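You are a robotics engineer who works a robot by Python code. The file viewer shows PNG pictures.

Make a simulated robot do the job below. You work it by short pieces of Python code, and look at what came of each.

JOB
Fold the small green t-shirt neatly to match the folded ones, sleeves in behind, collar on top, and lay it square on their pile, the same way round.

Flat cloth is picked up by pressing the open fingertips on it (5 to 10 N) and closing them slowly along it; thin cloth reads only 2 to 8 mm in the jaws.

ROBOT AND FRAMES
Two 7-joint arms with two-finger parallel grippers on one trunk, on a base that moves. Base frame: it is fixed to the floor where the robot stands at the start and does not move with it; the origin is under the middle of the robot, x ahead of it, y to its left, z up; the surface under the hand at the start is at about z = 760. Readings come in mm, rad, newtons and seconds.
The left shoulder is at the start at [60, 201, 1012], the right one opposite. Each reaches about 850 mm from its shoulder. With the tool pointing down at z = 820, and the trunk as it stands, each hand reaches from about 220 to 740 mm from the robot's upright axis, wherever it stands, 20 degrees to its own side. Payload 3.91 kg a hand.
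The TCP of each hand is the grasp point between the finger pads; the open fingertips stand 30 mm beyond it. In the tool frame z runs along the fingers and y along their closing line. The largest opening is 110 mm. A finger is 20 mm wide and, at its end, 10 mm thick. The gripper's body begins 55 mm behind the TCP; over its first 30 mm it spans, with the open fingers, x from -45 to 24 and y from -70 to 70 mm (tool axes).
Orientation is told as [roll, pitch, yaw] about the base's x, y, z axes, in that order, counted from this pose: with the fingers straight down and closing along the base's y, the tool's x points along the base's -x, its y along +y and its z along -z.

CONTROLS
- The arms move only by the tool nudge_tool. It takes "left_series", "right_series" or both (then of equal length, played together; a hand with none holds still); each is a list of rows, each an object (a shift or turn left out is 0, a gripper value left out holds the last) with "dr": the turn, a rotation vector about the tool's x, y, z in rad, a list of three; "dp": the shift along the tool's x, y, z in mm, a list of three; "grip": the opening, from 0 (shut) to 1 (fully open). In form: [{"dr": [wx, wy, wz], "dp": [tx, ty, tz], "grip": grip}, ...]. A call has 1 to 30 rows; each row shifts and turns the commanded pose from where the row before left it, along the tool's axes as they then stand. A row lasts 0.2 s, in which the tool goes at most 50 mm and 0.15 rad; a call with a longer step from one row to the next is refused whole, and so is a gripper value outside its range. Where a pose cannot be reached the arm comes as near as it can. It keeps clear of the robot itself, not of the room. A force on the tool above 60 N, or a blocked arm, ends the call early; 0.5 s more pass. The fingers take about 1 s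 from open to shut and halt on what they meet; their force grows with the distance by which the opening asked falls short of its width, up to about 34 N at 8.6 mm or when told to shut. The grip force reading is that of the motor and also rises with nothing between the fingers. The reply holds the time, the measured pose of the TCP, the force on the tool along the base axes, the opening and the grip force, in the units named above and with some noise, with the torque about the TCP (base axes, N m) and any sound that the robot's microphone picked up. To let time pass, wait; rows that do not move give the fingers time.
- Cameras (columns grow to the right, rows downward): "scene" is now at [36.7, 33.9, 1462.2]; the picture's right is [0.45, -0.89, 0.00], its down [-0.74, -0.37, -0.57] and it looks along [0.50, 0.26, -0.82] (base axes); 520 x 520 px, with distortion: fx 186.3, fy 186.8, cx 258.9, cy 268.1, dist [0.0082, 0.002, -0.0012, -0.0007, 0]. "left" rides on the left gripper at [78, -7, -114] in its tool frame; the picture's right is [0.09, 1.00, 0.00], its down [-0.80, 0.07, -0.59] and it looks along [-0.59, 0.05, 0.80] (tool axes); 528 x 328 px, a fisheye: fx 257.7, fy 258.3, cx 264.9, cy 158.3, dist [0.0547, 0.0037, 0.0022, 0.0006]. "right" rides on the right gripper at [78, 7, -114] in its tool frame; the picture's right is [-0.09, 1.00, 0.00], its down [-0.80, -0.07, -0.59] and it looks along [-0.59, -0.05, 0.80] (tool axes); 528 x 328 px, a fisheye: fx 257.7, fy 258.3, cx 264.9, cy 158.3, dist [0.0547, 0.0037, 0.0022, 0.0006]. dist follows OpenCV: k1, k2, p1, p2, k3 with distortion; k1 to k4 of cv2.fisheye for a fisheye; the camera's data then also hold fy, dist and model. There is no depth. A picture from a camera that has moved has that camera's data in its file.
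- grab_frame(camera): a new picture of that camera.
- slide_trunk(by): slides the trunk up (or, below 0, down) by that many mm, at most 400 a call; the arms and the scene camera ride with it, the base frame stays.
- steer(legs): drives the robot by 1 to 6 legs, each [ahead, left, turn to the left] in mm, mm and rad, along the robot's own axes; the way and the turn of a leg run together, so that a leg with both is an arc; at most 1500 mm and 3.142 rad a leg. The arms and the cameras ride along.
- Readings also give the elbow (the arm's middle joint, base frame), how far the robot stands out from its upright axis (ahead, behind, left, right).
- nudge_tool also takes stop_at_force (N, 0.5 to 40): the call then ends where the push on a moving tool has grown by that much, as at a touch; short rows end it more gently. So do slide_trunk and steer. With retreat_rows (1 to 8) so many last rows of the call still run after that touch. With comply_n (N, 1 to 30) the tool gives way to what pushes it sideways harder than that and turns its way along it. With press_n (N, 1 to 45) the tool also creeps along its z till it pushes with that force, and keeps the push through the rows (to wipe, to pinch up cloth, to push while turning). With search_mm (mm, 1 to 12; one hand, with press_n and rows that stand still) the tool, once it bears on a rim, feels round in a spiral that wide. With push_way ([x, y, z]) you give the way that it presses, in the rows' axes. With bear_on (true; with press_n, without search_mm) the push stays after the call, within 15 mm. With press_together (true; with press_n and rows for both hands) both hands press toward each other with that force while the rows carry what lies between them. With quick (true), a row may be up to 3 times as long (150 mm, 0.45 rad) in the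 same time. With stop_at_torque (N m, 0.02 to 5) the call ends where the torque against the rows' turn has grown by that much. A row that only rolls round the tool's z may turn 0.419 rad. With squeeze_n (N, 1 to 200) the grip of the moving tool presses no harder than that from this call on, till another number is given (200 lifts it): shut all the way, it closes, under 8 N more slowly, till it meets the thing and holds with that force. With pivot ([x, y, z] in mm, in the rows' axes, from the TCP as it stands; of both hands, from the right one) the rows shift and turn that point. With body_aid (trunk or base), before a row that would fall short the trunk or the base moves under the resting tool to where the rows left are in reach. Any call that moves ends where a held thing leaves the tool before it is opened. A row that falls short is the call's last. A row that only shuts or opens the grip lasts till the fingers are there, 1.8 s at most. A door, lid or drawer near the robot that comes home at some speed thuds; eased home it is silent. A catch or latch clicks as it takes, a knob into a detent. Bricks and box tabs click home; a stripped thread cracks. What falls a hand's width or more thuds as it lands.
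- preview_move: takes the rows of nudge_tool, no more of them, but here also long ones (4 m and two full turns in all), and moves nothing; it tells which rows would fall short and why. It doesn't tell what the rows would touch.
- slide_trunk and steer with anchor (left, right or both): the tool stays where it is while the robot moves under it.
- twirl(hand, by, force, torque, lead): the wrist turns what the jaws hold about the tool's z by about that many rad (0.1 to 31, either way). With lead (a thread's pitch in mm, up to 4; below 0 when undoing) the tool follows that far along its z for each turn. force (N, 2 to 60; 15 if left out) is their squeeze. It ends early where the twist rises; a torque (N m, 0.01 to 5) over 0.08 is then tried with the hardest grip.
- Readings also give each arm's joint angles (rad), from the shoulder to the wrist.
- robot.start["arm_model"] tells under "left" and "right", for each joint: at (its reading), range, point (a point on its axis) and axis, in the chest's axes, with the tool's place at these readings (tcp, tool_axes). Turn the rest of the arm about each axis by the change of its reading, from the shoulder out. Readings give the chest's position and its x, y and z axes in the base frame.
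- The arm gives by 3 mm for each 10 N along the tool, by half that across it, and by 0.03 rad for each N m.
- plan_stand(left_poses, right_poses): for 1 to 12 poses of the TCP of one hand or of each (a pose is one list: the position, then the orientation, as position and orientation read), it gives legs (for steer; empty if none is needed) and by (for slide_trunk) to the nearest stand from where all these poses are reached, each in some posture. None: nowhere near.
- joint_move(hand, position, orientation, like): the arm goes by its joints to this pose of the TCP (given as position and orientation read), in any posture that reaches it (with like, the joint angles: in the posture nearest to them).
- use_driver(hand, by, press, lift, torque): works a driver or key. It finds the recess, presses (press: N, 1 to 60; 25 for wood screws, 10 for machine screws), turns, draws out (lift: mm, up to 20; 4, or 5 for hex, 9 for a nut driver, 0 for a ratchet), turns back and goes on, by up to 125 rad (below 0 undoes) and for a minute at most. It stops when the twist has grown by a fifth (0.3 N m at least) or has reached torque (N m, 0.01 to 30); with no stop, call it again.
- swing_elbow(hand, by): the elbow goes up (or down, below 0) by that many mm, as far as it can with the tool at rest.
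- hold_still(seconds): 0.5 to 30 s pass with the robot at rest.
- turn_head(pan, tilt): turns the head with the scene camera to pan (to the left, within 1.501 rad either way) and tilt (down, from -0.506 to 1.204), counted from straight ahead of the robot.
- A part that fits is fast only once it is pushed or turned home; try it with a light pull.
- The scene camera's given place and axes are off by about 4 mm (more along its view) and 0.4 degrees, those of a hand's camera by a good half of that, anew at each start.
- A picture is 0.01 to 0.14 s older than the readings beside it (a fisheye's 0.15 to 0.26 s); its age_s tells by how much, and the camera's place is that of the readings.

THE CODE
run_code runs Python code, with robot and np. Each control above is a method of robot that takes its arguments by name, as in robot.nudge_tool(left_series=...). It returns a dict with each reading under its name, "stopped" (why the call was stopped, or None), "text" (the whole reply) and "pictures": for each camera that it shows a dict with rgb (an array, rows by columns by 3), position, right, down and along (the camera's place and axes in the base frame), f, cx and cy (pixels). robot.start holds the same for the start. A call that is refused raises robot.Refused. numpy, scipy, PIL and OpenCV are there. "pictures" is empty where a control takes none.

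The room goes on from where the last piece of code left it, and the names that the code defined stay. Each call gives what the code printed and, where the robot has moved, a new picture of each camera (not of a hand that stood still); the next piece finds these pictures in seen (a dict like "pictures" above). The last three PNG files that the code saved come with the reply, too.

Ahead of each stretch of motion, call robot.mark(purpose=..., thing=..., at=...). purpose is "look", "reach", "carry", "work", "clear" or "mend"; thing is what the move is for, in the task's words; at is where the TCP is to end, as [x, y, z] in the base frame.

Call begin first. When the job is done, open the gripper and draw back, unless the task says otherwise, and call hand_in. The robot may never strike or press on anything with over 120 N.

Request:
begin()

```text
The code runs in /workdir/runs/start0.
clock: 0.0
left_position: [354.0, 399.4, 994.8]
left_orientation: [0.0, 0.002, 0.0]
left_contact_force: [0.0, 0.0, 0.0]
left_moment: [0.0, 0.0, 0.0]
left_finger_gap: 110.0
left_grasp_force: 0.1
left_joint angles: [0.368, 0.054, -0.023, 1.817, -0.353, 1.155, -0.267]
left_elbow: [77.0, 323.0, 1327.0]
right_position: [445.4, -10.9, 1027.9]
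right_orientation: [-0.002, 0.0, 0.0]
right_contact_force: [0.0, 0.0, 0.0]
right_moment: [0.0, 0.0, 0.0]
right_finger_gap: 110.0
right_grasp_force: 0.1
right_joint angles: [-0.494, 0.572, 0.134, 1.471, -0.368, 1.328, 0.745]
right_elbow: [221.0, -217.0, 1308.0]
trunk travel left (down, up): [-456.0, 134.0]
robot x, y, heading: [-1.7, 0.5, 0.004]
stands out: [500.0, 290.0, 470.0, 300.0]
chest position: [1.5, 0.8, 1011.6]
chest axes: [[1.0, 0.0, -0.0015], [0.0, 1.0, -0.0008], [0.0015, 0.0008, 1.0]]
head pan, tilt: [0.469, 0.967]
at 0 s; pictures: scene, right, left
```

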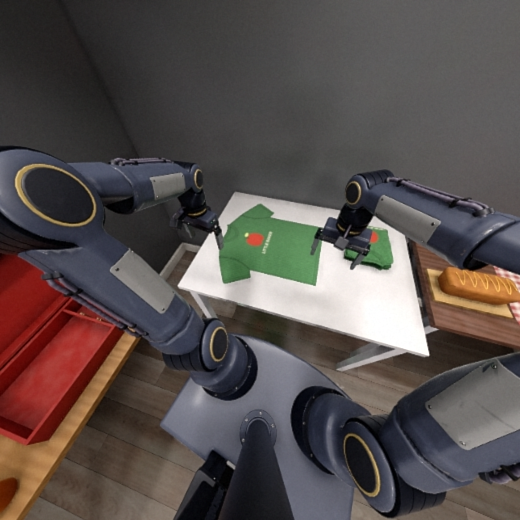

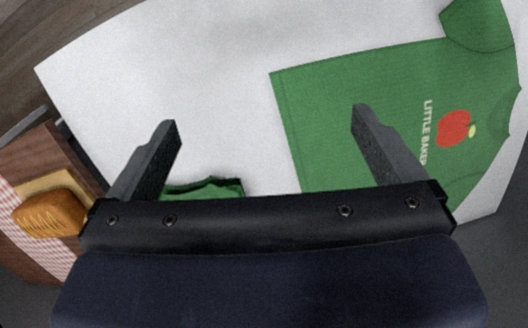

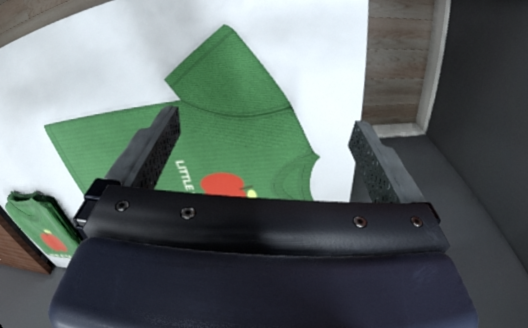

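```python
import cv2, pickle, os
from PIL import Image
print(robot.start.keys())
P=robot.start['pictures']
for k,v in P.items():
    print(k,{a:(b if a!='rgb' else b.shape) for a,b in v.items()})
print(robot.start['arm_model'])
def crop(p,box,s,name):
    im=Image.fromarray(p['rgb']).crop(box)
    im=im.resize((im.width*s,im.height*s),Image.LANCZOS); im.save(name)
crop(P['scene'],(170,170,440,370),4,'a.png')
crop(P['left'],(0,0,528,328),2,'b.png')
crop(P['right'],(0,0,528,328),2,'c.png')
print(os.getcwd(), os.listdir('.'))
```

```text
dict_keys(['stopped', 'text', 'clock', 'left_position', 'left_orientation', 'left_contact_force', 'left_moment', 'left_finger_gap', 'left_grasp_force', 'left_joint angles', 'left_elbow', 'right_position', 'right_orientation', 'right_contact_force', 'right_moment', 'right_finger_gap', 'right_grasp_force', 'right_joint angles', 'right_elbow', 'trunk travel left (down, up)', 'robot x, y, heading', 'stands out', 'chest position', 'chest axes', 'head pan, tilt', 'pictures', 'arm_model'])
scene {'position': array([  36.7,   33.9, 1462.2]), 'right': array([ 4.52e-01, -8.92e-01,  1.00e-04]), 'down': array([-0.7354, -0.3727, -0.5659]), 'along': array([ 0.5048,  0.2557, -0.8245]), 'f': 186.3, 'cx': 258.9, 'cy': 268.1, 'fy': 186.8, 'dist': array([ 0.0082,  0.002 , -0.0012, -0.0007,  0.    ]), 'model': 'radial', 'age_s': 0.039, 'rgb': (520, 520, 3)}
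right {'position': array([ 368. ,   -4.4, 1142.1]), 'right': array([ 8.700e-02,  9.962e-01, -8.000e-04]), 'down': array([ 0.8018, -0.0696,  0.5937]), 'along': array([ 0.5913, -0.0523, -0.8047]), 'f': 257.7, 'cx': 264.9, 'cy': 158.3, 'fy': 258.3, 'dist': array([0.0547, 0.0037, 0.0022, 0.0006]), 'model': 'fisheye', 'age_s': 0.18, 'rgb': (328, 528, 3)}
left {'position': array([ 276.5,  392.7, 1108.6]), 'right': array([-8.800e-02,  9.961e-01, -5.000e-04]), 'down': array([0.8019, 0.0712, 0.5932]), 'along': array([ 0.591 ,  0.0518, -0.8051]), 'f': 257.7, 'cx': 264.9, 'cy': 158.3, 'fy': 258.3, 'dist': array([0.0547, 0.0037, 0.0022, 0.0006]), 'model': 'fisheye', 'age_s': 0.224, 'rgb': (328, 528, 3)}
{'left': {'at': [0.36809, 0.05376, -0.02339, 1.81741, -0.35238, 1.15558, -0.26686], 'range': [[-2.25147, 2.25147], [-1.46608, 2.05949], [-2.56563, 2.56563], [0.03491, 2.6529], [-2.86234, 2.86234], [-2.00713, 2.00713], [-3.00197, 3.00197]], 'point': [[58.7, 145.5, -150.8], [58.5, 200.6, 0.5], [63.4, 237.1, 95.0], [74.9, 322.2, 315.4], [163.1, 346.3, 275.3], [350.6, 397.5, 190.2], [350.7, 397.6, 120.2]], 'axis': [[-0.0014, 0.3421, 0.9397], [-0.3594, 0.8767, -0.3198], [-0.0487, -0.3598, -0.9318], [-0.381, 0.869, -0.3157], [-0.8835, -0.2415, 0.4014], [-0.2635, 0.9647, 0.0005], [-0.002, -0.001, 1.0]], 'slides': [False, False, False, False, False, False, False], 'tcp': [351.0, 397.7, -14.8], 'tool_axes': [[-1.0, 0.0003, -0.002], [0.0003, 1.0, 0.001], [0.002, 0.001, -1.0]]}, 'right': {'at': [-0.49428, 0.57247, 0.13526, 1.47131, -0.36861, 1.32872, 0.74543], 'range': [[-2.25147, 2.25147], [-1.46608, 2.05949], [-2.56563, 2.56563], [0.03491, 2.6529], [-2.86234, 2.86234], [-2.00713, 2.00713], [-3.00197, 3.00197]], 'point': [[58.7, -146.9, -151.0], [58.5, -202.2, 0.1], [106.7, -207.1, 89.2], [219.2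, -218.3, 297.1], [290.4, -152.5, 273.3], [441.9, -12.7, 222.9], [442.0, -12.7, 152.9]], 'axis': [[0.0014, 0.3437, -0.9391], [-0.4748, 0.8267, 0.3018], [0.4755, -0.0476, 0.8784], [-0.5703, 0.7436, 0.349], [0.7137, 0.6589, -0.2377], [-0.6785, 0.7346, -0.001], [0.0023, 0.0007, -1.0]], 'slides': [False, False, False, False, False, False, False], 'tcp': [442.3, -12.6, 17.9], 'tool_axes': [[-1.0, -0.0003, -0.0023], [-0.0003, 1.0, 0.0007], [0.0023, 0.0007, -1.0]]}}
/workdir/runs/start0 ['now.json', '.link', '.new', 'a.png', '.mark', 'c.png', '.shown', 'printed.txt', 'pics', 'b.png']
at 0 s; pictures: a.png, b.png, c.png
```

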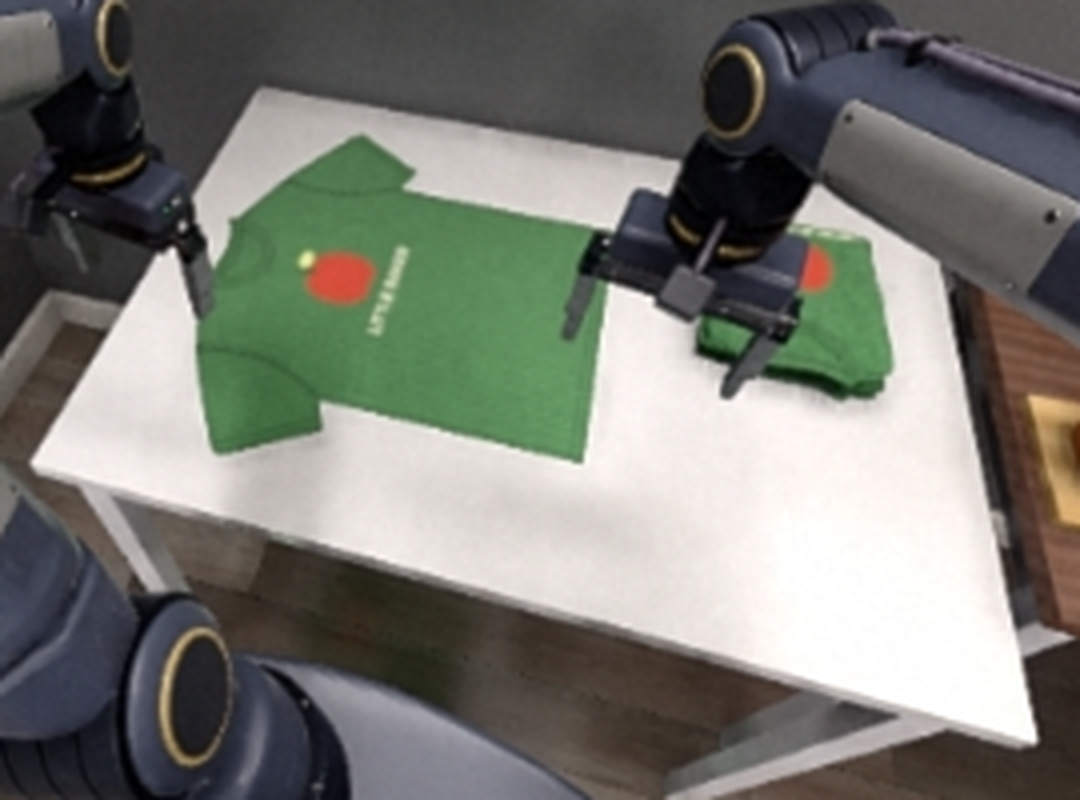

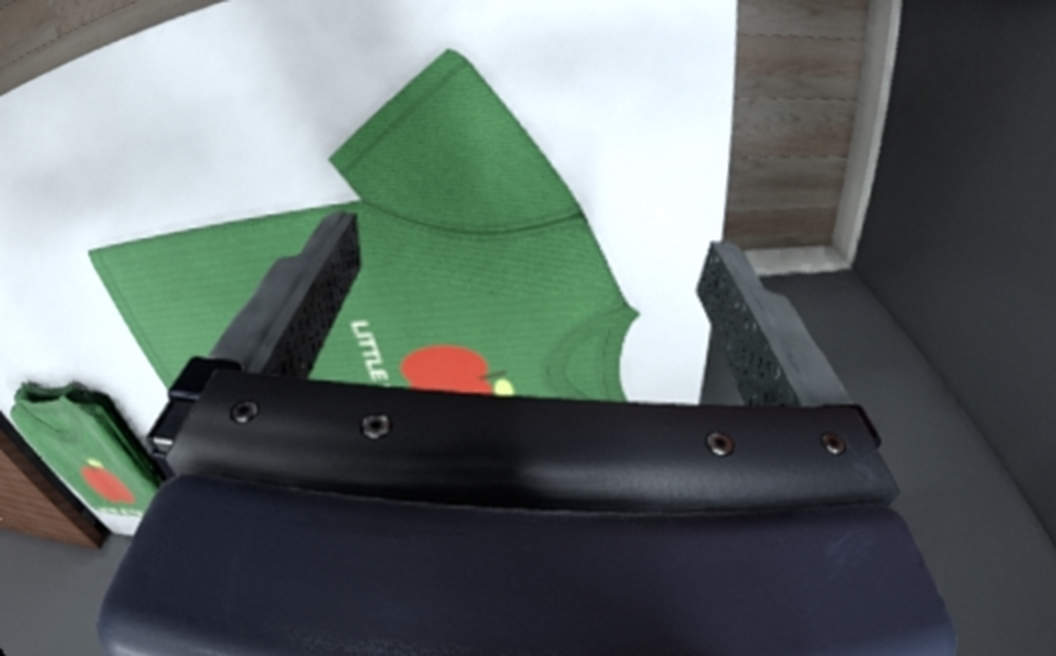

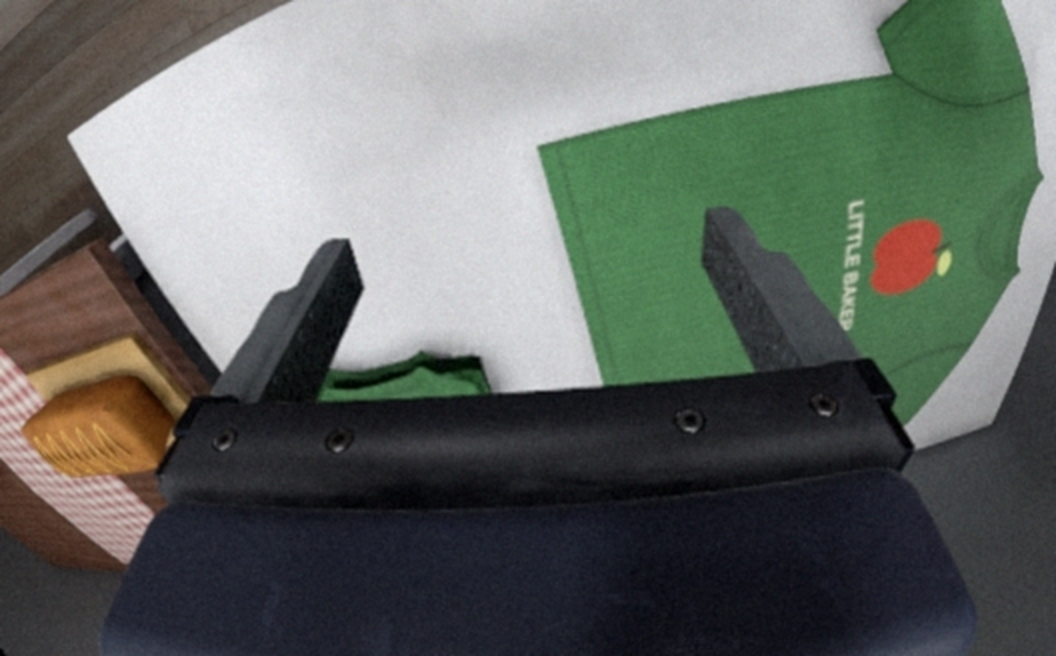

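```python
from scipy.spatial.transform import Rotation as Rot
def proj(p,X):
    X=np.asarray(X,float); d=X-p['position']
    x=d@p['right']; y=d@p['down']; z=d@p['along']
    k=p['dist']
    if p['model']=='fisheye':
        r=np.hypot(x,y); th=np.arctan2(r,z); t2=th*th
        td=th*(1+k[0]*t2+k[1]*t2**2+k[2]*t2**3+k[3]*t2**4)
        s=td/np.maximum(r,1e-9); u=x*s; v=y*s
        ok=th<1.4
    else:
        a=x/z;b=y/z;r2=a*a+b*b
        f=1+k[0]*r2+k[1]*r2**2+k[4]*r2**3
        u=a*f+2*k[2]*a*b+k[3]*(r2+2*a*a); v=b*f+k[2]*(r2+2*b*b)+2*k[3]*a*b
        ok=z>0
    return np.stack([np.where(ok,p['f']*u+p['cx'],-99),np.where(ok,p['fy']*v+p['cy'],-99)],-1)
def ray(p,uv):
    K=np.array([[p['f'],0,p['cx']],[0,p['fy'],p['cy']],[0,0,1.]])
    uv=np.array(uv,float).reshape(1,1,2)
    if p['model']=='fisheye':
        a,b=(uv[0,0]-[p['cx'],p['cy']])/[p['f'],p['fy']]; td=np.hypot(a,b); th=td;k=p['dist']
        for _ in range(30):
            t2=th*th; th=td/(1+k[0]*t2+k[1]*t2**2+k[2]*t2**3+k[3]*t2**4)
        s=np.sin(th)/max(td,1e-9)
        d=a*s*p['right']+b*s*p['down']+np.cos(th)*p['along']
    else:
        a,b=cv2.undistortPoints(uv,K,np.array(p['dist']))[0,0]
        d=a*p['right']+b*p['down']+p['along']
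    return d/np.linalg.norm(d)
def onz(p,uv,z=760):
    d=ray(p,uv); return p['position']+d*(z-p['position'][2])/d[2]
def tri(lst):
    A=np.zeros((3,3));b=np.zeros(3)
    for p,uv in lst:
        d=ray(p,uv);M=np.eye(3)-np.outer(d,d);A+=M;b+=M@p['position']
    X=np.linalg.solve(A,b)
    return X,[np.round(proj(p,X)-uv,1) for p,uv in lst]
def top(p,name=None,z=760,xr=(180,800),yr=(-350,600),s=1.2,grid=50):
    # picture: up=+x, left=+y
    xs=xr[1]-np.arange(int((xr[1]-xr[0])*s))/s; ys=yr[1]-np.arange(int((yr[1]-yr[0])*s))/s
    X=np.stack([*np.meshgrid(xs,ys,indexing='ij'),np.full((len(xs),len(ys)),z)],-1)
    uv=proj(p,X).astype(np.float32)
    im=cv2.remap(p['rgb'],uv[...,0],uv[...,1],cv2.INTER_CUBIC)
    im=np.ascontiguousarray(im)
    if grid:
        ov=im.copy()
        for x in range(int(np.ceil(xr[0]/grid))*grid,xr[1],grid):
            r=int(round((xr[1]-x)*s)); cv2.line(ov,(0,r),(im.shape[1],r),(0,80,255),1); cv2.putText(im,str(x),(2,r-2),0,0.45,(255,160,0),1);cv2.putText(ov,str(x),(2,r-2),0,0.45,(255,160,0),1)
        for y in range(int(np.ceil(yr[0]/grid))*grid,yr[1],grid):
            c=int(round((yr[1]-y)*s)); cv2.line(ov,(c,0),(c,im.shape[0]),(0,80,255),1); cv2.putText(im,str(y),(c+2,12),0,0.45,(255,160,0),1);cv2.putText(ov,str(y),(c+2,12),0,0.45,(255,160,0),1)
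        im=cv2.addWeighted(im,0.7,ov,0.3,0)
    if name: Image.fromarray(im).save(name)
    return im
top(P['scene'],'a.png',xr=(150,850),yr=(-400,600));top(P['left'],'b.png',xr=(150,850),yr=(-400,600));top(P['right'],'c.png',xr=(150,850),yr=(-400,600))
print(tri([(P['scene'],(170+582/4-.5,170+462/4-.5)),(P['left'],(89/2,252/2)),(P['right'],(538/2,147/2))]))
print(tri([(P['scene'],(170+306/4-.5,170+260/4-.5)),(P['left'],(503/2,387/2)),(P['right'],(944/2,263/2))]))
```

```text
(array([490.83030089,  -5.85102738, 765.03327596]), [array([0.4, 0.8]), array([-0.4,  0.2]), array([2.2, 1.3])])
(array([614.47195087, 398.99475479, 766.23974907]), [array([0.3, 1. ]), array([0.9, 1.7]), array([0.8, 0.4])])
at 0 s; pictures: a.png, b.png, c.png
```

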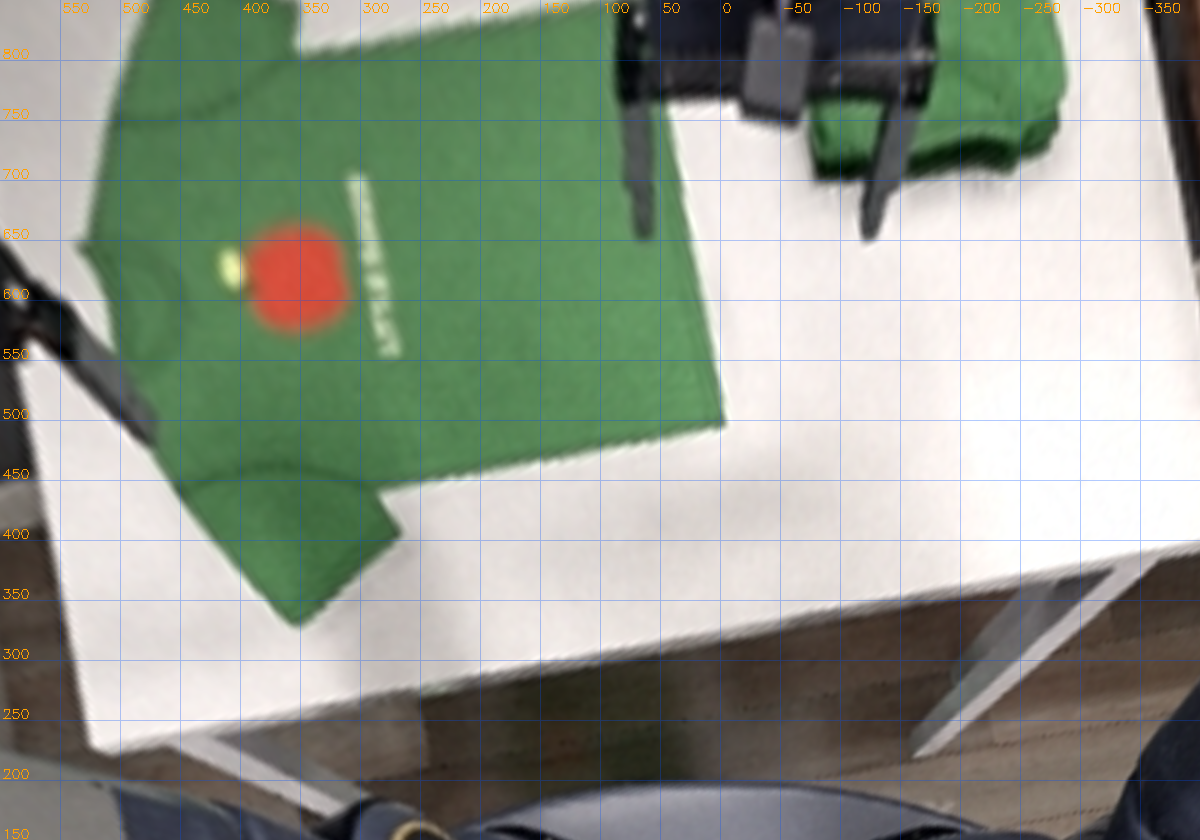

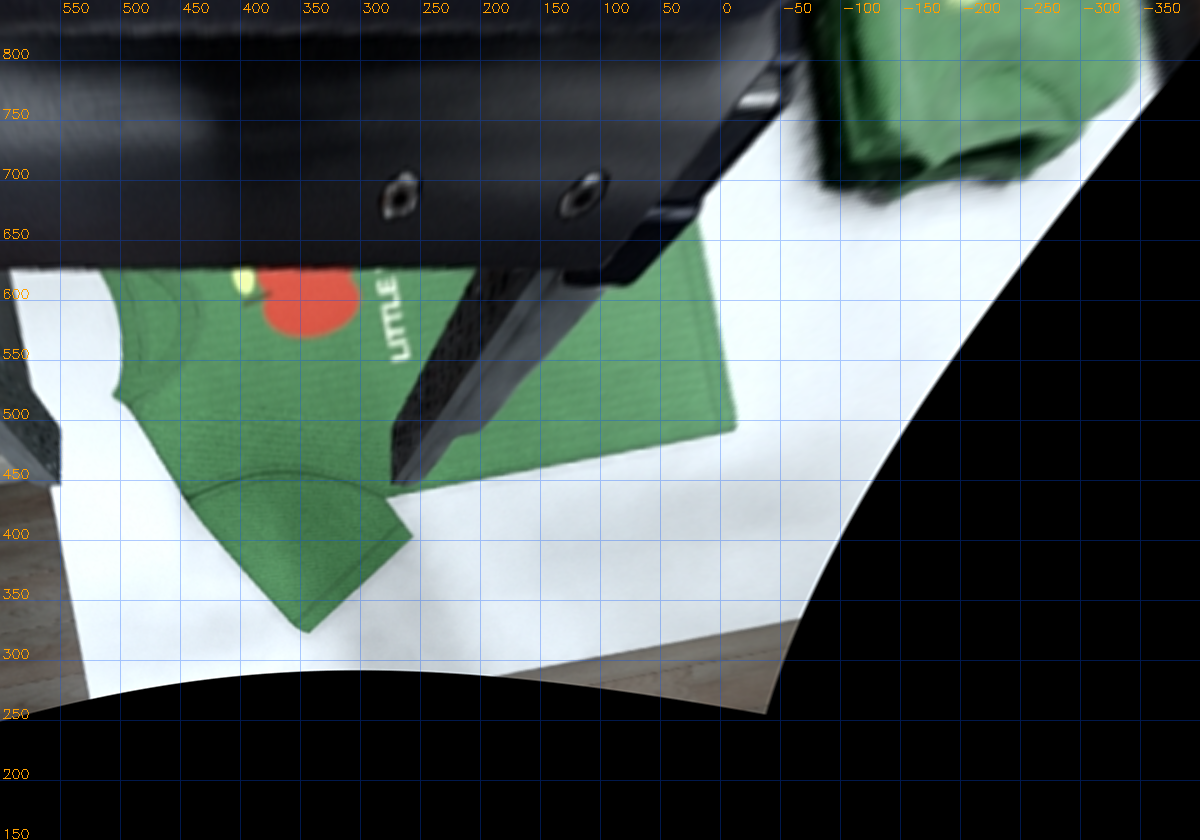

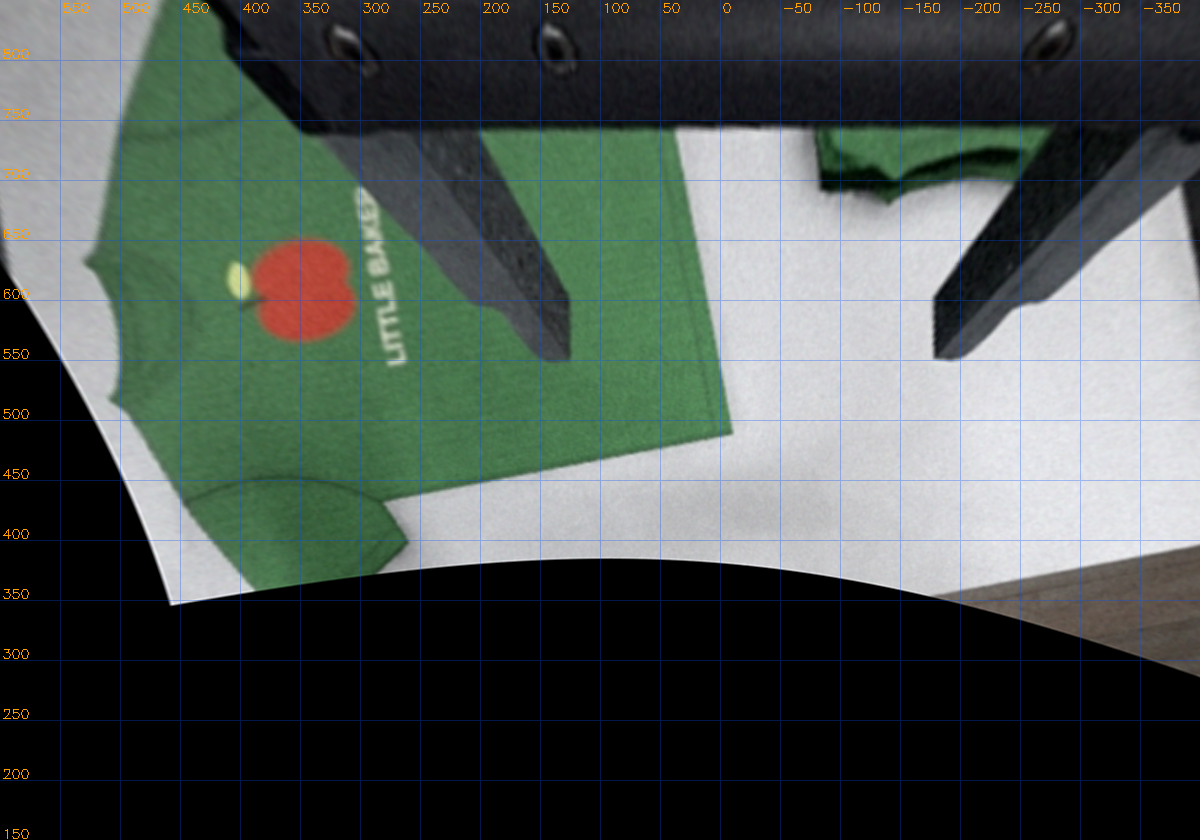

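```python
def grab(cam,n=1):
    acc=None
    for i in range(n):
        r=robot.grab_frame(camera=cam); p=r['pictures'][cam]
        acc=p['rgb'].astype(float) if acc is None else acc+p['rgb']
    p=dict(p); p['rgb']=np.clip(acc/n+.5,0,255).astype(np.uint8); return p
S0=grab('scene',6); L0=grab('left',4); R0=grab('right',4)
top(S0,'a.png',z=762,xr=(180,1150),yr=(-450,700),s=1.0)
top(L0,'b.png',z=790,xr=(600,1050),yr=(-400,50),s=2.0)
top(S0,'c.png',z=790,xr=(600,1050),yr=(-400,50),s=2.0)
```

```text
at 0 s; pictures: a.png, b.png, c.png
```

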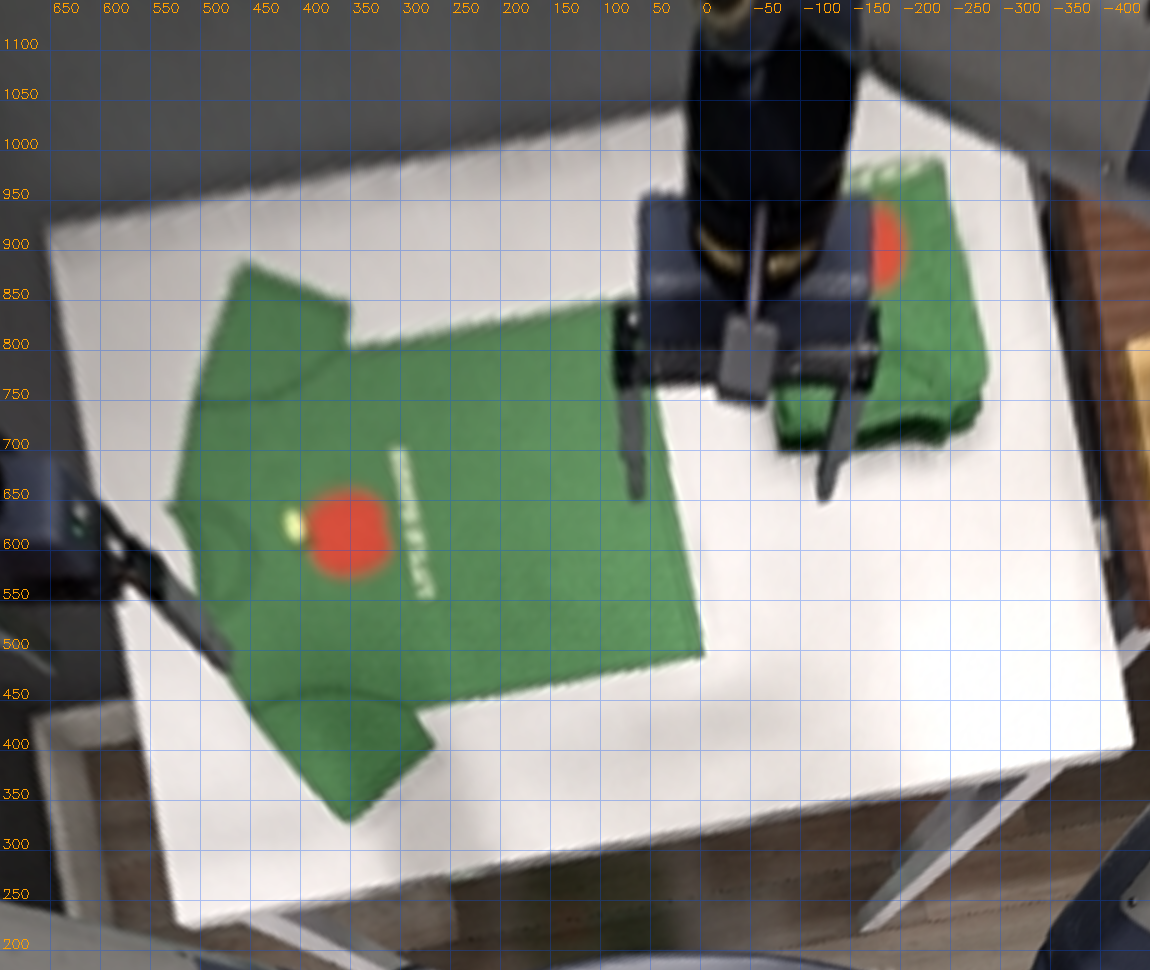

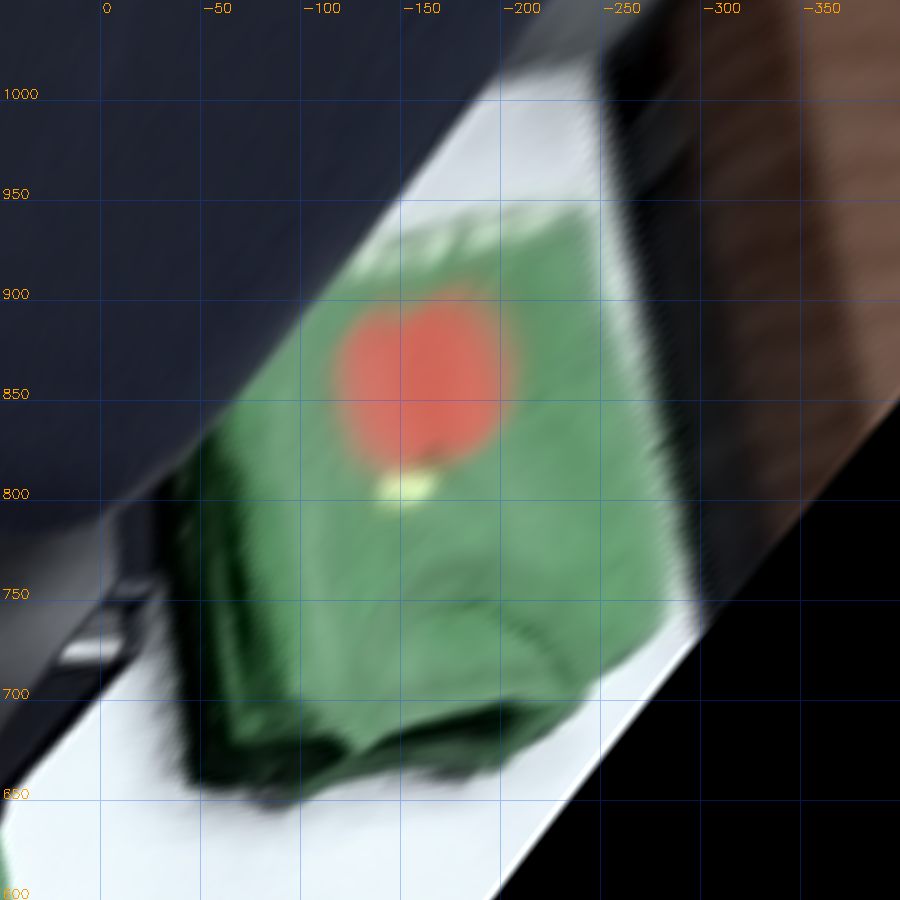

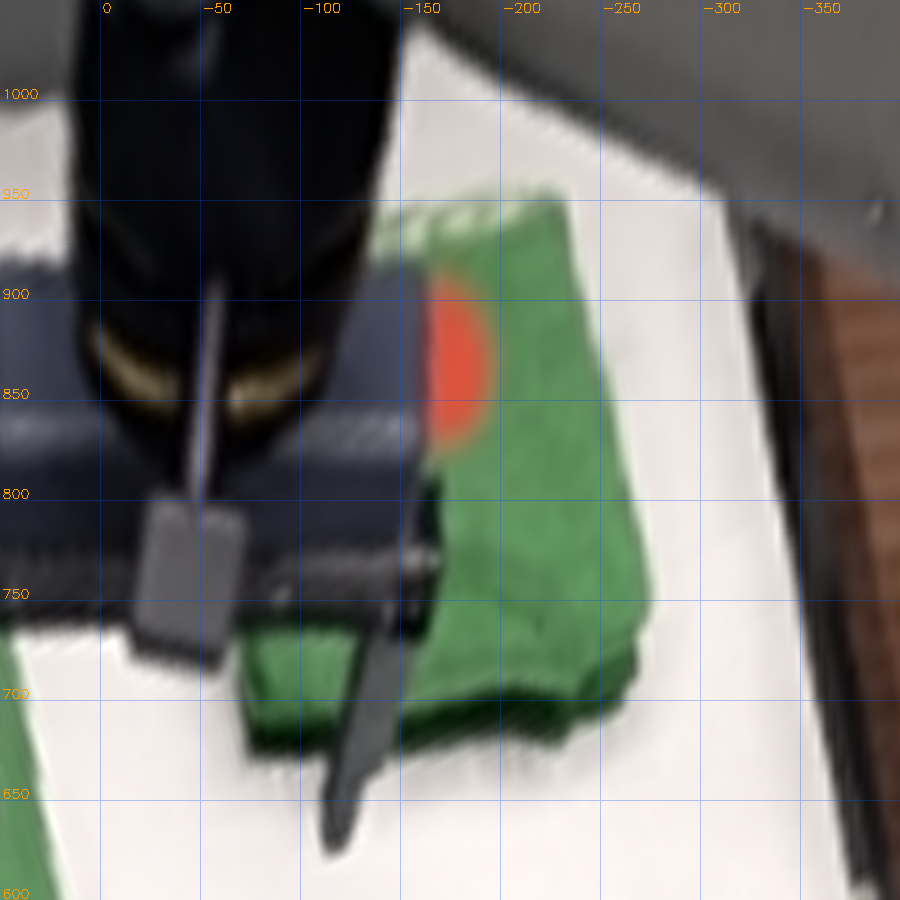

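```python
crop(S0,(120,260,470,520),3,'a.png')
crop(S0,(330,210,420,290),10,'b.png')
crop(L0,(0,175,100,285),9,'c.png')
for nm,uv in dict(nl=(177.5,286),nr=(428.5,355.5),fl=(235,191.5)).items(): print(nm,onz(S0,uv,760))
print('foot',onz(S0,(337,368),0), onz(S0,(345,371),0))
for z in (300,600,700,760,800):
    print(z,[np.round(onz(S0,uv,z)[:2]) for uv in [(160,421),(245,336),(300,352),(345,392)]])
print([m for m in dir(robot) if not m.startswith('_')])
```

```text
nl [226.30332681 520.34246869 760.        ]
nr [ 405.36867811 -433.34605177  760.        ]
fl [921.66032021 651.84981892 760.        ]
foot [ 427.60005576 -377.12541748    0.        ] [ 434.353352   -430.48740606    0.        ]
300 [array([-263.,  416.]), array([267., 244.]), array([332., -83.]), array([ 256., -356.])]
600 [array([-185.,  317.]), array([207., 190.]), array([256., -53.]), array([ 200., -255.])]
700 [array([-160.,  284.]), array([187., 172.]), array([231., -43.]), array([ 181., -222.])]
760 [array([-144.,  264.]), array([176., 161.]), array([215., -37.]), array([ 169., -201.])]
800 [array([-134.,  251.]), array([168., 154.]), array([205., -33.]), array([ 162., -188.])]
['Refused', 'start']
at 0 s; pictures: a.png, b.png, c.png
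```

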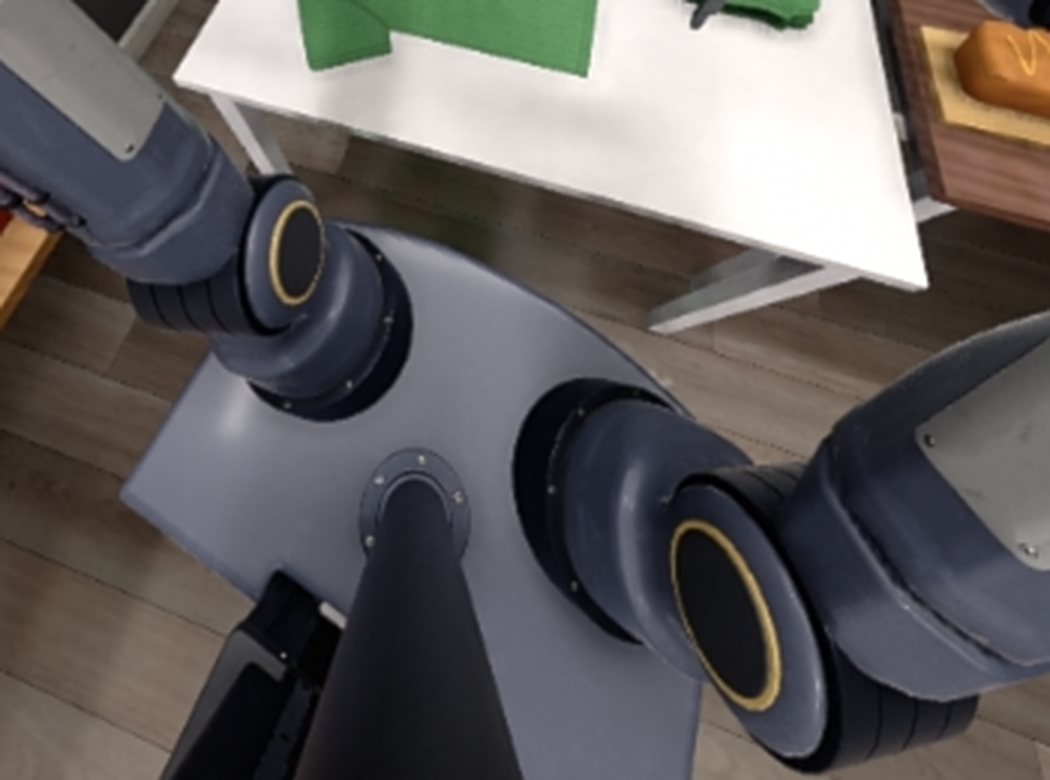

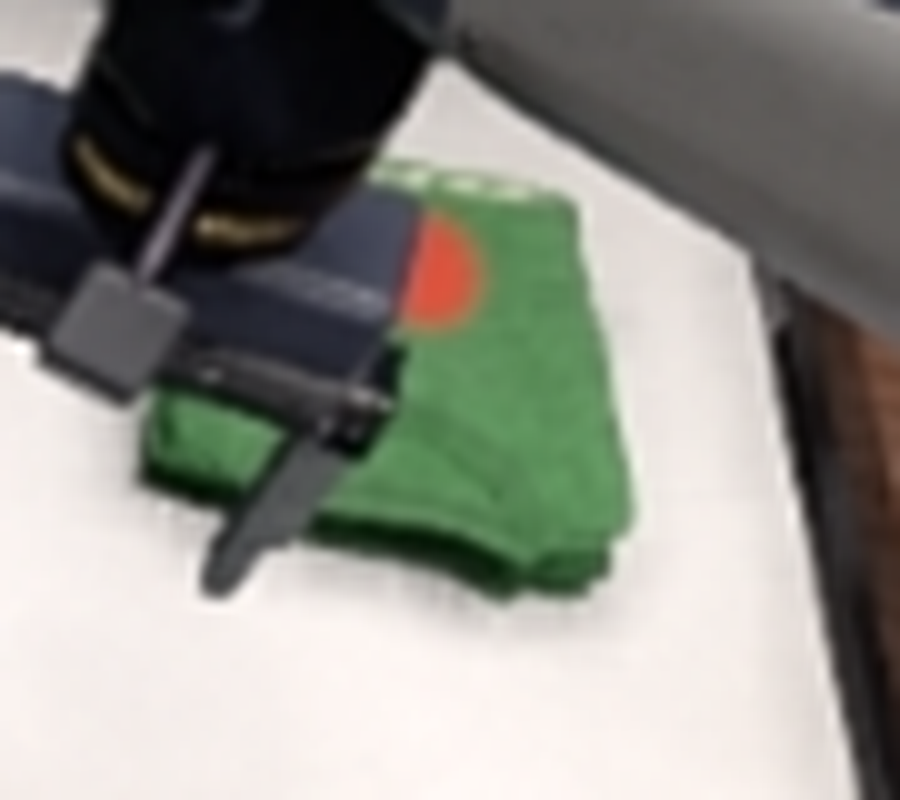

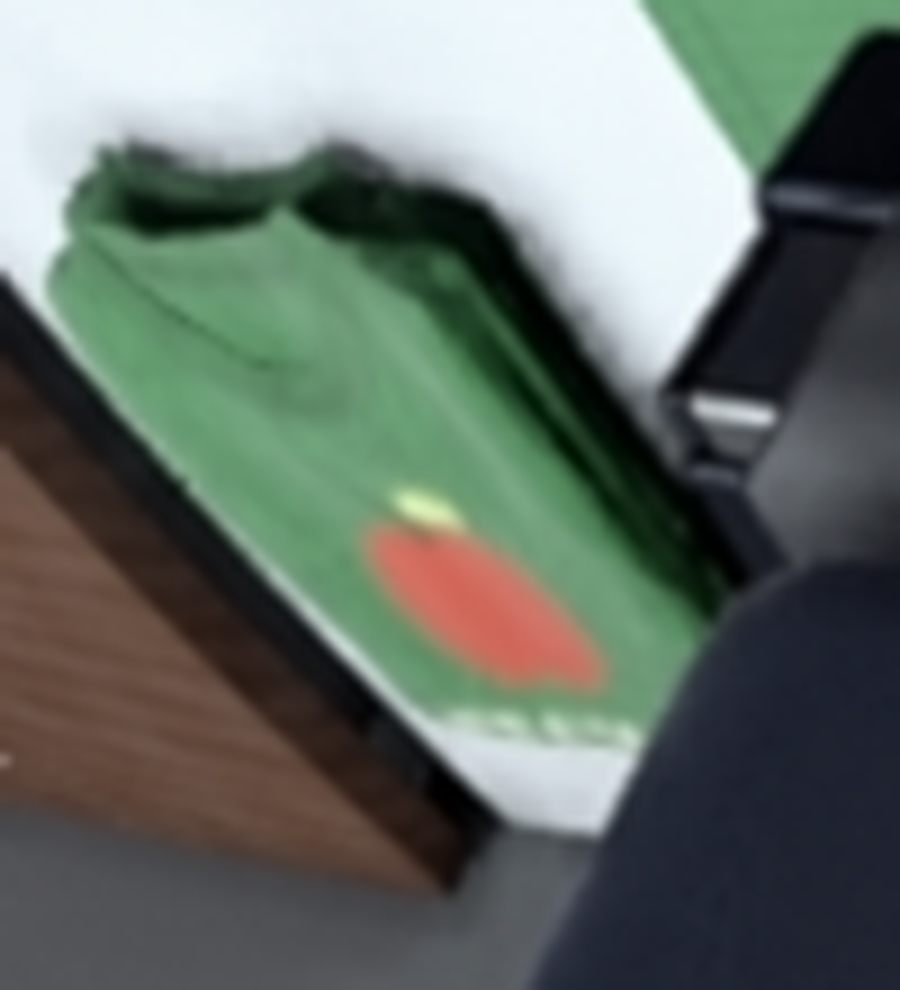

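```python
ANG=np.radians(10.6)
RT=Rot.from_euler('z',ANG).as_matrix()
def T2B(p): return RT@np.asarray(p,float)
def B2T(p): return RT.T@np.asarray(p,float)
R0m=np.diag([-1.,1,-1])
def o2R(o): return Rot.from_euler('xyz',o).as_matrix()@R0m
def R2o(R): return Rot.from_matrix(R@R0m).as_euler('xyz')
def TR(yaw,fwd=0,left=0):
    # table-frame orientation: yaw in deg; fwd: tips lean to +u; left: tips lean to +v
    return RT@Rot.from_euler('y',-np.radians(fwd)).as_matrix()@Rot.from_euler('x',np.radians(left)).as_matrix()@Rot.from_euler('z',np.radians(yaw)).as_matrix()@R0m
last=dict(robot.start)
def upd(r):
    global last
    last.update({k:v for k,v in r.items() if k!='pictures'}); return r
def pose(h): return np.array(last[h+'_position'],float),o2R(last[h+'_orientation'])
def tip(h):
    p,R=pose(h); return B2T(p+30*R[:,2])
def tp(t,R): return (T2B(t)-30*R[:,2],R)   # pose from the fingertip place in table axes
def rows_from(p0,poses,grips=None):
    p,R=p0; out=[]
    for i,(q,Q) in enumerate(poses):
        row=dict(dp=[float(x) for x in R.T@(q-p)],dr=[float(x) for x in Rot.from_matrix(R.T@Q).as_rotvec()])
        if grips is not None and grips[i] is not None: row['grip']=float(grips[i])
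        out.append(row); p,R=q,Q
    return out
def slerp(A,B,s): return A@Rot.from_rotvec(s*Rot.from_matrix(A.T@B).as_rotvec()).as_matrix()
def ease(n,k=0.5):
    t=np.arange(1,n+1)/n; return (1-k)*t+k*(1-np.cos(np.pi*t))/2
def line(h,t1,R1,n,k=0.5,start=None):
    t0,Ra=(tip(h),pose(h)[1]) if start is None else start
    return [tp(t0+s*(np.array(t1,float)-t0),slerp(Ra,R1,s)) for s in ease(n,k)]
def status(r=None):
    if r is not None: print('stopped:',r['stopped'],'clock',r['clock'])
    for h in('left','right'):
        p,R=pose(h)
        print(h,'tip(T)',np.round(tip(h),1),'z(T)',np.round(RT.T@R[:,2],2),'x(T)',np.round(RT.T@R[:,0],2),'F',last[h+'_contact_force'],'gap',last[h+'_finger_gap'],'gf',last[h+'_grasp_force'],'q',last[h+'_joint angles'],'el',last[h+'_elbow'])
def go(L=None,R=None,gl=None,gr=None,preview=False,**kw):
    a={}
    for h,P_,g in(('left',L,gl),('right',R,gr)):
        if P_ is not None:
            if g is not None and np.isscalar(g): g=[g]*len(P_)
            a[h+'_series']=rows_from(pose(h),P_,g)
    if preview:
        r=robot.preview_move(**a); print(r['text']); return r
    r=upd(robot.nudge_tool(**a,**kw)); status(r); return r
def ttop(p,name=None,z=763,ur=(280,1040),vr=(-520,500),s=1.1,grid=50,marks=()):
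    us=ur[1]-np.arange(int((ur[1]-ur[0])*s))/s; vs=vr[1]-np.arange(int((vr[1]-vr[0])*s))/s
    X=np.stack([*np.meshgrid(us,vs,indexing='ij'),np.full((len(us),len(vs)),z)],-1)@RT.T
    uv=proj(p,X).astype(np.float32)
    im=np.ascontiguousarray(cv2.remap(p['rgb'],uv[...,0],uv[...,1],cv2.INTER_CUBIC))
    if grid:
        ov=im.copy()
        for x in range(int(np.ceil(ur[0]/grid))*grid,ur[1],grid):
            r=int(round((ur[1]-x)*s)); cv2.line(ov,(0,r),(im.shape[1],r),(0,80,255),1)
            for I in(im,ov): cv2.putText(I,str(x),(2,r-2),0,0.45,(255,120,0),1)
        for y in range(int(np.ceil(vr[0]/grid))*grid,vr[1],grid):
            c=int(round((vr[1]-y)*s)); cv2.line(ov,(c,0),(c,im.shape[0]),(0,80,255),1)
            for I in(im,ov): cv2.putText(I,str(y),(c+2,12),0,0.45,(255,120,0),1)
        im=cv2.addWeighted(im,0.7,ov,0.3,0)
    for m in marks: cv2.circle(im,(int((vr[1]-m[1])*s),int((ur[1]-m[0])*s)),4,(255,0,255),1)
    if name: Image.fromarray(im).save(name)
    return im
ttop(S0,'a.png',z=765);ttop(L0,'b.png',z=765);ttop(R0,'c.png',z=765)
status()
L=[tp((563,345,762),TR(-90)),tp((500,345,1000),TR(-90)),tp((450,345,1150),TR(-90,20)),tp((640,345,960),TR(-90,30)),tp((460,345,775),TR(-90,40))]
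R=[tp((563,-76,762),TR(90)),tp((500,-76,1000),TR(90)),tp((450,-76,1150),TR(90,20)),tp((640,-76,960),TR(90,30)),tp((460,-76,775),TR(90,40))]
r=go(L,R,preview=True); print(r.keys())
```

```text
left tip(T) [421.4 327.5 964.8] z(T) [-0.  0. -1.] x(T) [-0.98  0.18  0.  ] F [0.0, 0.0, 0.0] gap 110.0 gf 0.1 q [0.368, 0.054, -0.023, 1.817, -0.353, 1.155, -0.267] el [77.0, 323.0, 1327.0]
right tip(T) [435.8 -92.7 997.9] z(T) [-0. -0. -1.] x(T) [-0.98  0.18  0.  ] F [0.0, 0.0, 0.0] gap 110.0 gf 0.1 q [-0.494, 0.572, 0.134, 1.471, -0.368, 1.328, 0.745] el [221.0, -217.0, 1308.0]
every row is in reach
dict_keys(['stopped', 'text', 'every row is in reach', 'pictures'])
at 0 s; pictures: scene, a.png, b.png, c.png
```

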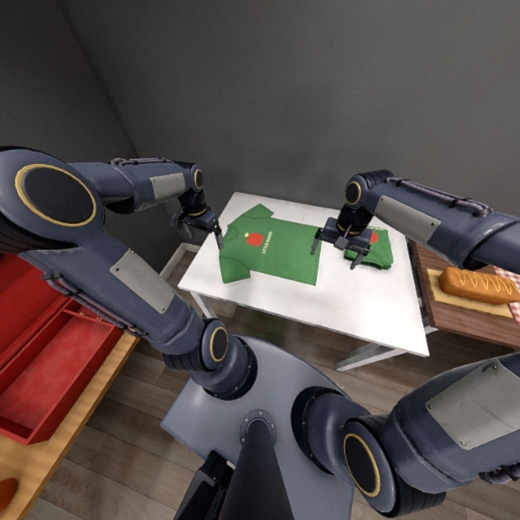

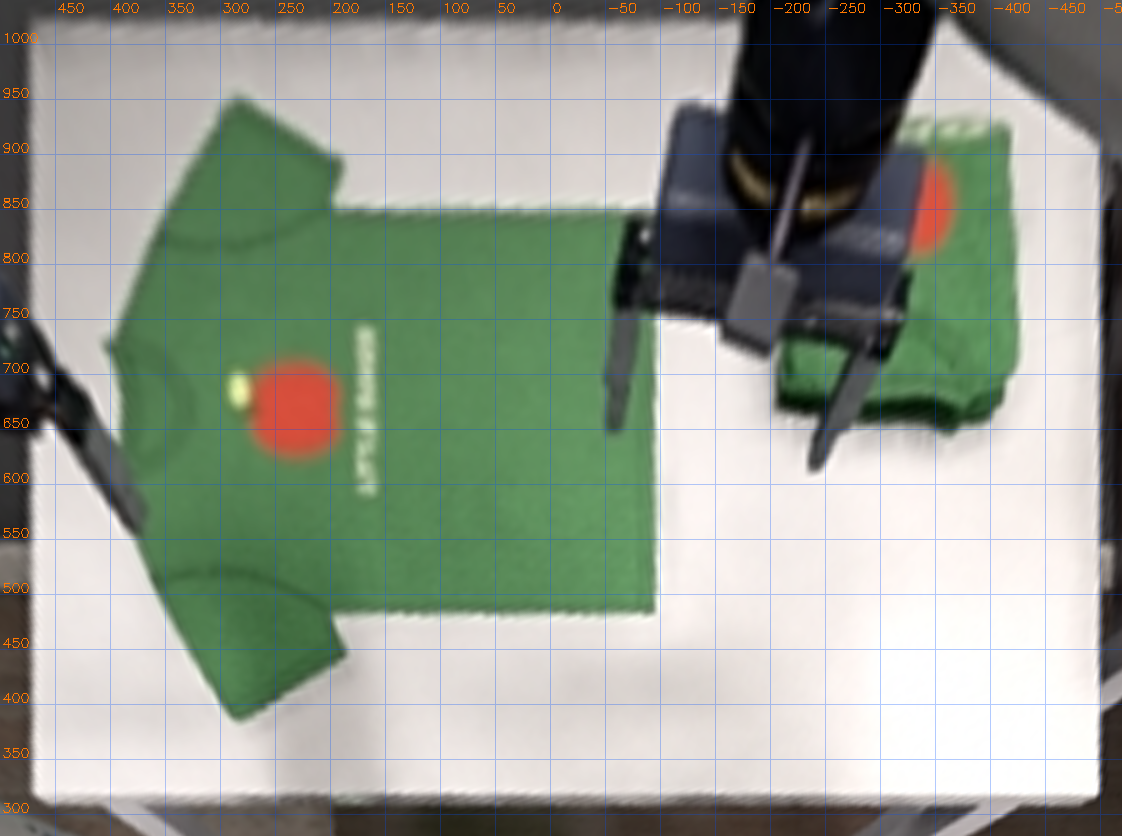

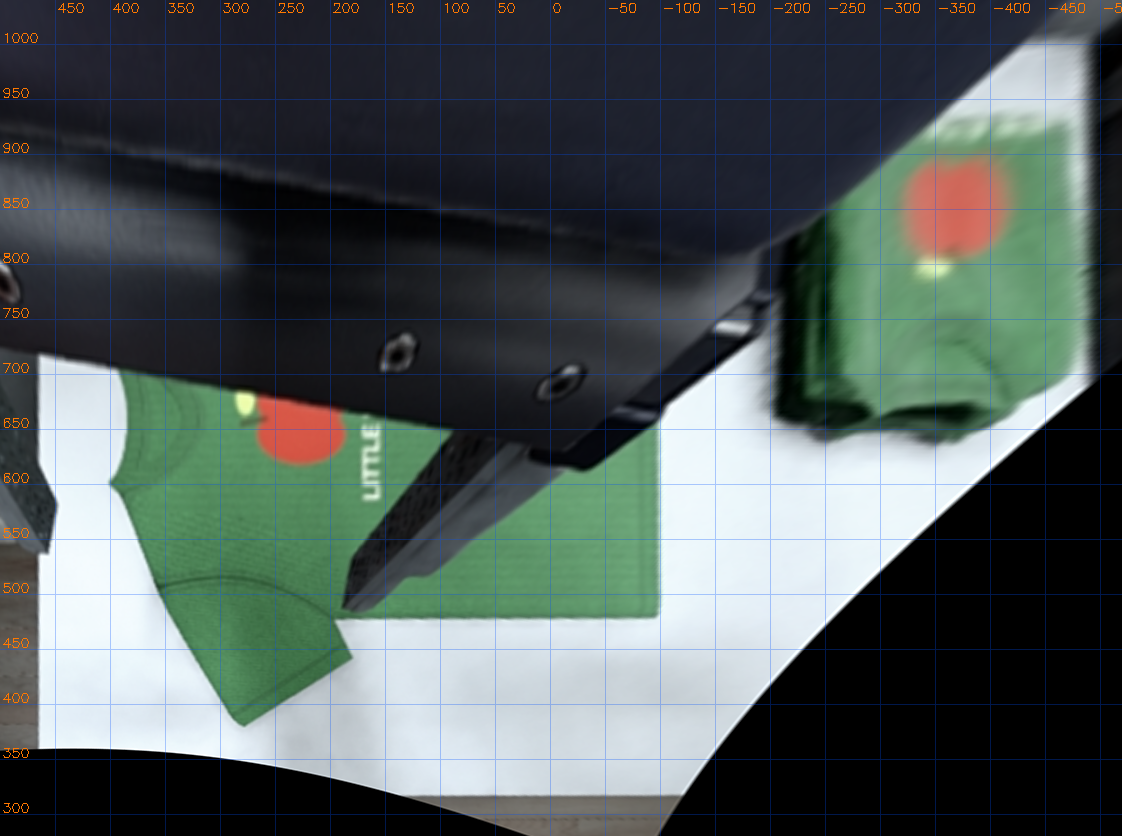

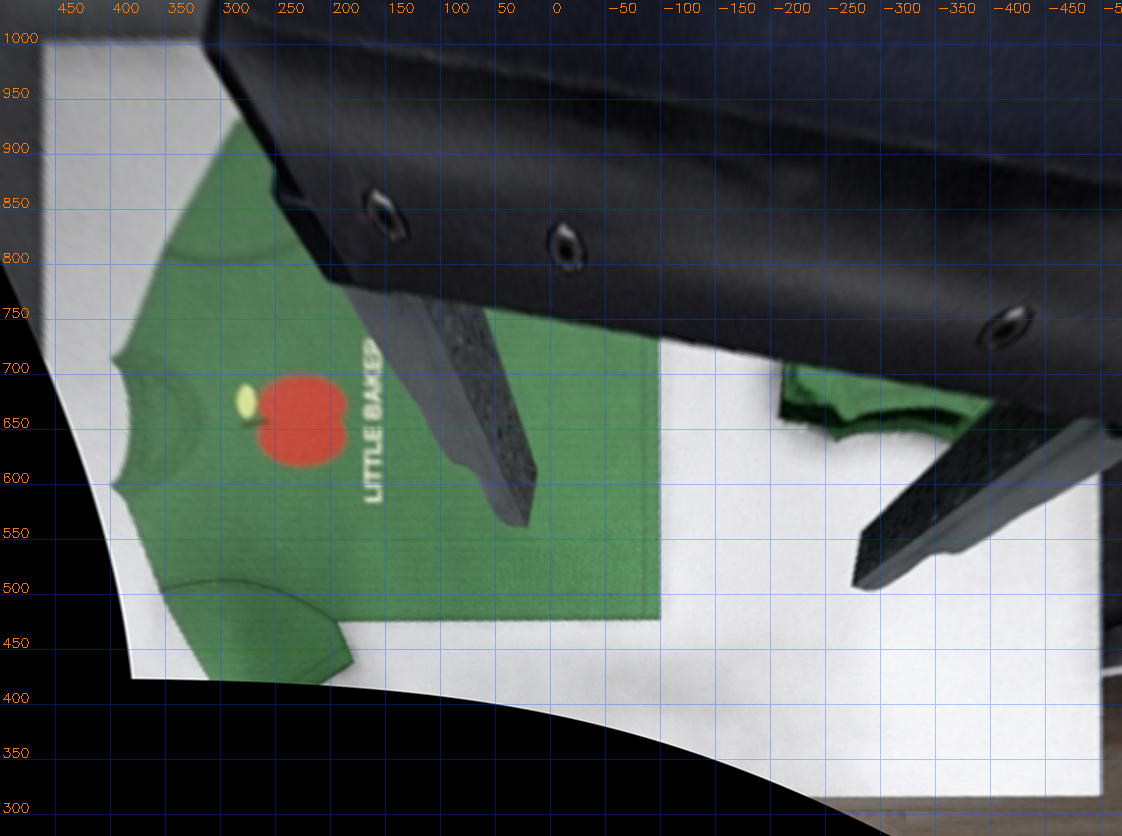

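```python
robot.mark(purpose='reach',thing='small green t-shirt',at=list(map(float,T2B((558,-76,795)))))
L=line('left',(525,340,915),TR(-50),7)
R=line('right',(540,-80,945),TR(25),7)
r=go(L,R,gl=np.linspace(0.93,0.55,7),gr=np.linspace(0.93,0.55,7))
R1=grab('right',3); L1=grab('left',3); S1=grab('scene',4)
ttop(R1,'a.png',z=795,ur=(580,980),vr=(-480,-120),s=2.4,grid=20)
ttop(L1,'b.png',z=763,ur=(350,800),vr=(50,480),s=2.0)
ttop(S1,'c.png',z=765)
```

```text
stopped: None clock 2.8
left tip(T) [524.6 339.3 916.4] z(T) [ 0. -0. -1.] x(T) [-0.65  0.76 -0.  ] F [-0.1, 0.0, 0.1] gap 61.0 gf 0.1 q [0.431, 0.391, 0.04, 1.513, -0.372, 1.122, -0.937] el [177.0, 359.0, 1287.0]
right tip(T) [539.  -79.7 946. ] z(T) [ 0. -0. -1.] x(T) [-0.91 -0.42 -0.  ] F [0.1, -0.1, -0.2] gap 61.0 gf 0.1 q [-0.393, 0.909, 0.223, 1.087, -0.483, 1.374, 0.073] el [306.0, -177.0, 1242.0]
at 3 s; pictures: scene, right, left, a.png, b.png, c.png
```

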